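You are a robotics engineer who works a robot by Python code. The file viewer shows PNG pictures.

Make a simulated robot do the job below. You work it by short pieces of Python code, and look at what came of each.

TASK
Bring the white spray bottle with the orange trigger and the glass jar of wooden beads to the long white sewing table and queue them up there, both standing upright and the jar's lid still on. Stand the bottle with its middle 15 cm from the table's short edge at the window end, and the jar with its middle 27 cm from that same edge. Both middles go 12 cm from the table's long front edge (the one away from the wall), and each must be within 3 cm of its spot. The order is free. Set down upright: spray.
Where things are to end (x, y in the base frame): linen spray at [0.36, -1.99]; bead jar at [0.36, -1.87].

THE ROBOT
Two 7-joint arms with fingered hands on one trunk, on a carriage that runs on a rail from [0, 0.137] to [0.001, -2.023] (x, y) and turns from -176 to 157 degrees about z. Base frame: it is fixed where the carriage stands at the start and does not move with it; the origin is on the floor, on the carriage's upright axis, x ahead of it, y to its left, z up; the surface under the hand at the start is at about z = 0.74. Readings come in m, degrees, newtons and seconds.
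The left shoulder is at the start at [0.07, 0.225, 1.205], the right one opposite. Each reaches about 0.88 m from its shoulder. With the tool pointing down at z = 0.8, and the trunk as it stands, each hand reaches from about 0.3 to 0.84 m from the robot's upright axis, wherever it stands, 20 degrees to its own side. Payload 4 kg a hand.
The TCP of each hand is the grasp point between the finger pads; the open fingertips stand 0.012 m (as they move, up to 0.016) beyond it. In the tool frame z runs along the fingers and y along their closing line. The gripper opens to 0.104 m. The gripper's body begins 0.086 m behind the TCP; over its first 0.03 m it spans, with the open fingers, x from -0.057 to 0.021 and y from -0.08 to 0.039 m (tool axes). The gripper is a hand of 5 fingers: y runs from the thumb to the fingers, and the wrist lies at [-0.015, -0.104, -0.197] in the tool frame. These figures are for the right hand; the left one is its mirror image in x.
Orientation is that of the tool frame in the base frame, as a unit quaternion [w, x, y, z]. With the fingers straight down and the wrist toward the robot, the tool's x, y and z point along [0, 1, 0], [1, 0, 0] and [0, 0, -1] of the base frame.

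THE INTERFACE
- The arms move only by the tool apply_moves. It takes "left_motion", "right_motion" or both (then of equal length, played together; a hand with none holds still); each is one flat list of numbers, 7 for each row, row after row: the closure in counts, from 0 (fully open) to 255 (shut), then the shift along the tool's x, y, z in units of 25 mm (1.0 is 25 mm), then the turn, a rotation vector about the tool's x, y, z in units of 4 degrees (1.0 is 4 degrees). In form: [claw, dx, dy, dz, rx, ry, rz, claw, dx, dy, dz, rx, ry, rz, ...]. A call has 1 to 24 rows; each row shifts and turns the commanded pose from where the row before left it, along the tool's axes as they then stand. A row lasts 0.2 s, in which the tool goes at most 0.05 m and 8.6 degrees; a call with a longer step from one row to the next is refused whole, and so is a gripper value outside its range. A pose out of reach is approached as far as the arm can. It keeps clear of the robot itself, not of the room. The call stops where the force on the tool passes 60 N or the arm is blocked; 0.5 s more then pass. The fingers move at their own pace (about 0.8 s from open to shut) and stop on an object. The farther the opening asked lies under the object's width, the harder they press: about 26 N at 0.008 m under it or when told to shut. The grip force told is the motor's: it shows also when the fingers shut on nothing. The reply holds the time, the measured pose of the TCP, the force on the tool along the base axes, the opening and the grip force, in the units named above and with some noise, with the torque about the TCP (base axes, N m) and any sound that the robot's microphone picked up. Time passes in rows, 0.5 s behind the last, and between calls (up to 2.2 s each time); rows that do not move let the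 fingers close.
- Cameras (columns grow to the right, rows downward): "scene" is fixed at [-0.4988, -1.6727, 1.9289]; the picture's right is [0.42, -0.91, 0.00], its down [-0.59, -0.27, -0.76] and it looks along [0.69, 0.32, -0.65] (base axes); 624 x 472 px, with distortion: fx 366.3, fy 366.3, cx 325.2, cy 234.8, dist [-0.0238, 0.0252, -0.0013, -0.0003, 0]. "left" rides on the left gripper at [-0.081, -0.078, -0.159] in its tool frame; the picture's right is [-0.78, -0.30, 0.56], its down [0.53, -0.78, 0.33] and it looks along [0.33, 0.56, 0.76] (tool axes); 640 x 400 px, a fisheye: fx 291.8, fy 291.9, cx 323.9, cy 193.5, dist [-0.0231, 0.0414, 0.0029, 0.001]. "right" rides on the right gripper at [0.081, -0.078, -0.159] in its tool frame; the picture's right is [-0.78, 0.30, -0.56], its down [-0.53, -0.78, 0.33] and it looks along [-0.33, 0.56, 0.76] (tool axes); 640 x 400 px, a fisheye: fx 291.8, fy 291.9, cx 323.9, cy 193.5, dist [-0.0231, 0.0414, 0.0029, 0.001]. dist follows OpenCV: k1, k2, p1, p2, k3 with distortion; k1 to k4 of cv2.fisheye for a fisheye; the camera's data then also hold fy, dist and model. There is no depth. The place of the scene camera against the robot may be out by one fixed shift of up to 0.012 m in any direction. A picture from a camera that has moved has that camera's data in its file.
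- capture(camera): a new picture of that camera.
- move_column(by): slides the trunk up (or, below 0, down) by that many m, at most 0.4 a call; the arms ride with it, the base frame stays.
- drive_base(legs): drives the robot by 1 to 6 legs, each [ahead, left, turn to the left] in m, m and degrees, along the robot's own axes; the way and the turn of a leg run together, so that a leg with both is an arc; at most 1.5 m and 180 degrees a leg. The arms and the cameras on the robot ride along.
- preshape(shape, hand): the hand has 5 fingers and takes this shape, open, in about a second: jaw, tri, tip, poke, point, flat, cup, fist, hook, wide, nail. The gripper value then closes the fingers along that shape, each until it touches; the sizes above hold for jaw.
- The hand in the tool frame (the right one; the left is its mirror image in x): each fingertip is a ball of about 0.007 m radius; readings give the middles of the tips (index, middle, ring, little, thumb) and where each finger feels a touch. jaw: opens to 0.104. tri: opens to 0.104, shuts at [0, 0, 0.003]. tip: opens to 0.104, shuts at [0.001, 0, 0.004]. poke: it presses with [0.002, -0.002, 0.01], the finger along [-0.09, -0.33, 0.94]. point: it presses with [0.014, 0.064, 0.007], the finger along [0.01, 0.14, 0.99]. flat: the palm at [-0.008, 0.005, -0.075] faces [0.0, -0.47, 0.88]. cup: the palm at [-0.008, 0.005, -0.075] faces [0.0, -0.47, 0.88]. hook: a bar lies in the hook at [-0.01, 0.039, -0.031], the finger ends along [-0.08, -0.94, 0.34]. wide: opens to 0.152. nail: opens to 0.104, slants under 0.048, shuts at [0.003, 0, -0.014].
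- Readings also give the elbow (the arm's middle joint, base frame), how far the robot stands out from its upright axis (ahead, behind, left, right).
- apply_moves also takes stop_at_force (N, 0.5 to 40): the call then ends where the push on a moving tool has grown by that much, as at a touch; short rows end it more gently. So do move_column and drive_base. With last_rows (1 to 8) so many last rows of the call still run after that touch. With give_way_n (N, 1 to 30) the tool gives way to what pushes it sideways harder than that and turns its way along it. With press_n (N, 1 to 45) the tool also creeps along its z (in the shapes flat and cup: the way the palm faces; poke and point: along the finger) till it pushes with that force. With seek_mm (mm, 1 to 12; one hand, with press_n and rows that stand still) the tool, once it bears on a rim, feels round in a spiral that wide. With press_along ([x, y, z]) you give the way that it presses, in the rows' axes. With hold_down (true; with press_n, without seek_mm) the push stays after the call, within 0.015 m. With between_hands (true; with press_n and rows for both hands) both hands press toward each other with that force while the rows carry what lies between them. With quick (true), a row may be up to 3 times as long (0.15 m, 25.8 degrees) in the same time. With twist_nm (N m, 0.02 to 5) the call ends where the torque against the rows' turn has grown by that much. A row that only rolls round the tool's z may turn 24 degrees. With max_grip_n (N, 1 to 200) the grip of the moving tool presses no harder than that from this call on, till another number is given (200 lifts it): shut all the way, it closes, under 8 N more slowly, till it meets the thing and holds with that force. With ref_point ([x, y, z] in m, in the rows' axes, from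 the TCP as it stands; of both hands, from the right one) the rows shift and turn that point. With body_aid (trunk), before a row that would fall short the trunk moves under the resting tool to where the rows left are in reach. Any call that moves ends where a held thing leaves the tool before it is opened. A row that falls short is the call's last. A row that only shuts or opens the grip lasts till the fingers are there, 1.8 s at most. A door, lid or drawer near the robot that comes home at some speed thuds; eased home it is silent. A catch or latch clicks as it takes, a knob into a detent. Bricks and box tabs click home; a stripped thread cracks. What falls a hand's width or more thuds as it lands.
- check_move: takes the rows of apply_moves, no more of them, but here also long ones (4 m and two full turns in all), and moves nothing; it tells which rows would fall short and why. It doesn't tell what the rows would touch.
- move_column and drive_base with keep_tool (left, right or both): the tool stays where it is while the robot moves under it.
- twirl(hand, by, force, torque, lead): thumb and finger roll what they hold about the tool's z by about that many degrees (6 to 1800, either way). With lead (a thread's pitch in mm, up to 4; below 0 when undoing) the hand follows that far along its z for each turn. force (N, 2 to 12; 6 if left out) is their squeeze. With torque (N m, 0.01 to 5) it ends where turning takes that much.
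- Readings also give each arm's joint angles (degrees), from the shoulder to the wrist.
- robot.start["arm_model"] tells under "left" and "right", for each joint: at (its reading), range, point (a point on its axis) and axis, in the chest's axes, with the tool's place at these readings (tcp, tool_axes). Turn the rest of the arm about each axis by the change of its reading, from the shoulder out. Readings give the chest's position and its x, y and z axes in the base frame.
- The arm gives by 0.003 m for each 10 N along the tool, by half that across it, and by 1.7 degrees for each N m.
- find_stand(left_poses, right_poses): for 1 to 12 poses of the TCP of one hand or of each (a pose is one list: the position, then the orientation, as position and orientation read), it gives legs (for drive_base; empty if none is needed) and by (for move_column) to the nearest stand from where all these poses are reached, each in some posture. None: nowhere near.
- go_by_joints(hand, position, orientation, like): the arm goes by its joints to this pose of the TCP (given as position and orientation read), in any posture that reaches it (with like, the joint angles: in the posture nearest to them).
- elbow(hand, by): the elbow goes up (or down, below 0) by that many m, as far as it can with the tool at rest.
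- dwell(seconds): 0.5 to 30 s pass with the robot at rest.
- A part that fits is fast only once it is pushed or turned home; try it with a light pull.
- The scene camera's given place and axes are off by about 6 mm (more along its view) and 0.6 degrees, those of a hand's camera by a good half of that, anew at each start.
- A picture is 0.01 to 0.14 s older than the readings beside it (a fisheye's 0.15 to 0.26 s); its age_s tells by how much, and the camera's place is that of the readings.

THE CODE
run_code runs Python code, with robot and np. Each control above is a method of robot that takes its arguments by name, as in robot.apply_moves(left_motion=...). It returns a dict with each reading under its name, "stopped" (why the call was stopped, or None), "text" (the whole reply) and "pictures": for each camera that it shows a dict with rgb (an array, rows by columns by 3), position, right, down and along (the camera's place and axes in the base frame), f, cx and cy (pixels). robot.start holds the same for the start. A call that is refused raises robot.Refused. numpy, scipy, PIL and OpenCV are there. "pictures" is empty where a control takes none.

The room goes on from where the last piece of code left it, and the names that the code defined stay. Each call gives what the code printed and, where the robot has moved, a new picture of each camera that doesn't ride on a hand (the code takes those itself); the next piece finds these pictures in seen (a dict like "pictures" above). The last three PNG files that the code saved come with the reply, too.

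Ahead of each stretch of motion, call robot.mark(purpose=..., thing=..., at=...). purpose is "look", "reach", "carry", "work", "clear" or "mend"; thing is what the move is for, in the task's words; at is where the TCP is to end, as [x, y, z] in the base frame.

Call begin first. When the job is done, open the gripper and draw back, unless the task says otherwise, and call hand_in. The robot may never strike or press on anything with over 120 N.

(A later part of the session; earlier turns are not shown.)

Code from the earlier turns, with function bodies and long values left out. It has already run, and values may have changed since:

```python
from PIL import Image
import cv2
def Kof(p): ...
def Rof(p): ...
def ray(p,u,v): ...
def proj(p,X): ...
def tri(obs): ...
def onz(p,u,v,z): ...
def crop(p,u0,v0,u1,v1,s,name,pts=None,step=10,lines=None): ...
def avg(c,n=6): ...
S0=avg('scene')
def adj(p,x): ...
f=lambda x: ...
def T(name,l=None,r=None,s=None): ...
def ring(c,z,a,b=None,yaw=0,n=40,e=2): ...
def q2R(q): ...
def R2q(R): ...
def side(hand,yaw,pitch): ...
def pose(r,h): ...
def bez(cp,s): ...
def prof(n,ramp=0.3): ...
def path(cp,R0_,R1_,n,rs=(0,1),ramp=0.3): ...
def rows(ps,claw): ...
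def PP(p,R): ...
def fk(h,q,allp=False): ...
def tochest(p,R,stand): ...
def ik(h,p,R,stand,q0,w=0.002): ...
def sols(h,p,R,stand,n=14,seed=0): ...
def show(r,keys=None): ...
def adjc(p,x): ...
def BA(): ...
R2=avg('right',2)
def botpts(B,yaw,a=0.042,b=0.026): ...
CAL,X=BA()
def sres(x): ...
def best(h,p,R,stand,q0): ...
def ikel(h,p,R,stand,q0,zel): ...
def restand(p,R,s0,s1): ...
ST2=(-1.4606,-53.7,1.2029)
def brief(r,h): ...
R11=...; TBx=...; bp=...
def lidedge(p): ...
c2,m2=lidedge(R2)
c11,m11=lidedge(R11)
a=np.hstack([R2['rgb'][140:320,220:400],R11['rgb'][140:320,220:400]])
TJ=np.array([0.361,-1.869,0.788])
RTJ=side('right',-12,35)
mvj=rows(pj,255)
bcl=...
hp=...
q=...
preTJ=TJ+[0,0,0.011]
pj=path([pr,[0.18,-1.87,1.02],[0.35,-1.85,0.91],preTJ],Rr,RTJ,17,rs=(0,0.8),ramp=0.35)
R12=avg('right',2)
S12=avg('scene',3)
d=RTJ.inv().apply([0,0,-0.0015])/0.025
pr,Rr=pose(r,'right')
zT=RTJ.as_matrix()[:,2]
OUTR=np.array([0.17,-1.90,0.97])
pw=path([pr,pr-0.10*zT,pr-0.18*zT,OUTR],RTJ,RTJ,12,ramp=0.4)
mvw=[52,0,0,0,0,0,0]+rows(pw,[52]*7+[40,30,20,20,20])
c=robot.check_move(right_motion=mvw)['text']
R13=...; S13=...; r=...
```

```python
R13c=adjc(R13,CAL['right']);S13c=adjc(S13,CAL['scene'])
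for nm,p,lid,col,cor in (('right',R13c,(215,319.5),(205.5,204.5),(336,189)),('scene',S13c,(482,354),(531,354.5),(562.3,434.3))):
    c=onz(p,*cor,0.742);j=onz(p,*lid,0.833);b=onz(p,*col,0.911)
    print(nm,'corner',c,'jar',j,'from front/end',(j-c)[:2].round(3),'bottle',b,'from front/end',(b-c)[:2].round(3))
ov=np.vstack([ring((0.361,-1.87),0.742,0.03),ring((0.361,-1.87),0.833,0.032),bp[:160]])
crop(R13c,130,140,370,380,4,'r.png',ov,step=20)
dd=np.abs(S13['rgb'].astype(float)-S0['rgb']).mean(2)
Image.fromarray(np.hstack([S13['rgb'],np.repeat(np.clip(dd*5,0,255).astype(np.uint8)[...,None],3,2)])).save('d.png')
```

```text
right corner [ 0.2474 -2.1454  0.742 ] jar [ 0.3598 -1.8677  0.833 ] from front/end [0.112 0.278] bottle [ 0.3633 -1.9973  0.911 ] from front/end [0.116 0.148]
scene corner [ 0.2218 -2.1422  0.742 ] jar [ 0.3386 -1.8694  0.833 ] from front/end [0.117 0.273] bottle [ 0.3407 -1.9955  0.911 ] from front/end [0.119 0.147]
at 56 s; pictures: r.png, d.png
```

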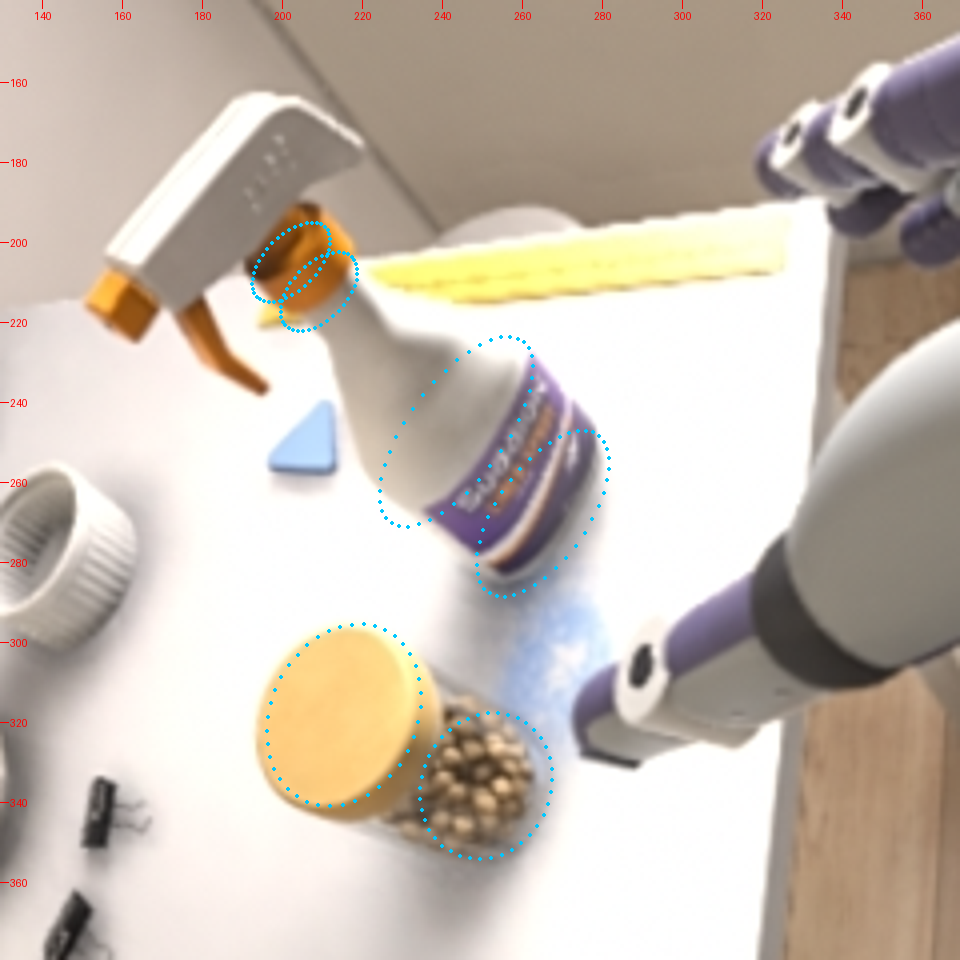

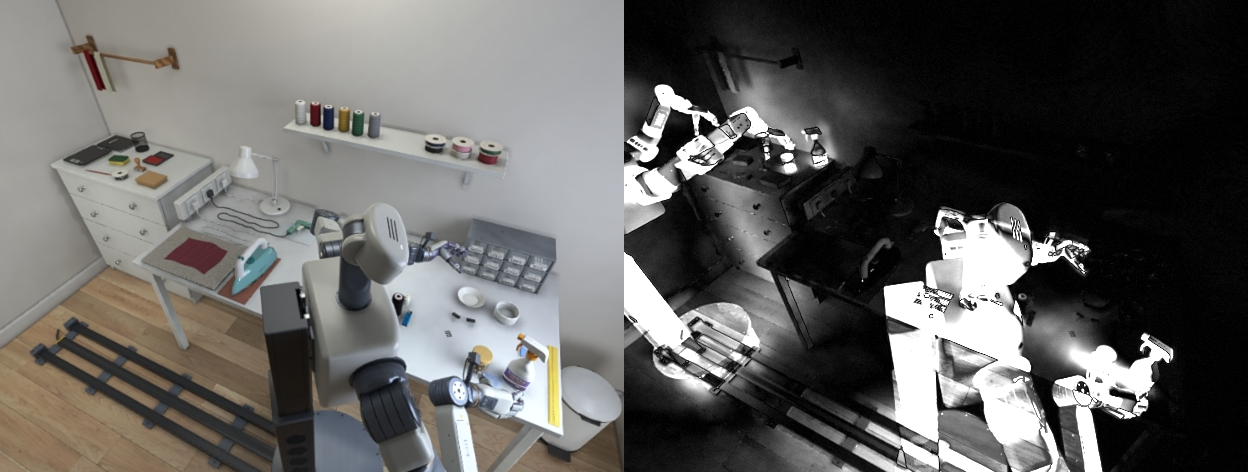

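Request:
hand_in()

```text
Handed in.
```

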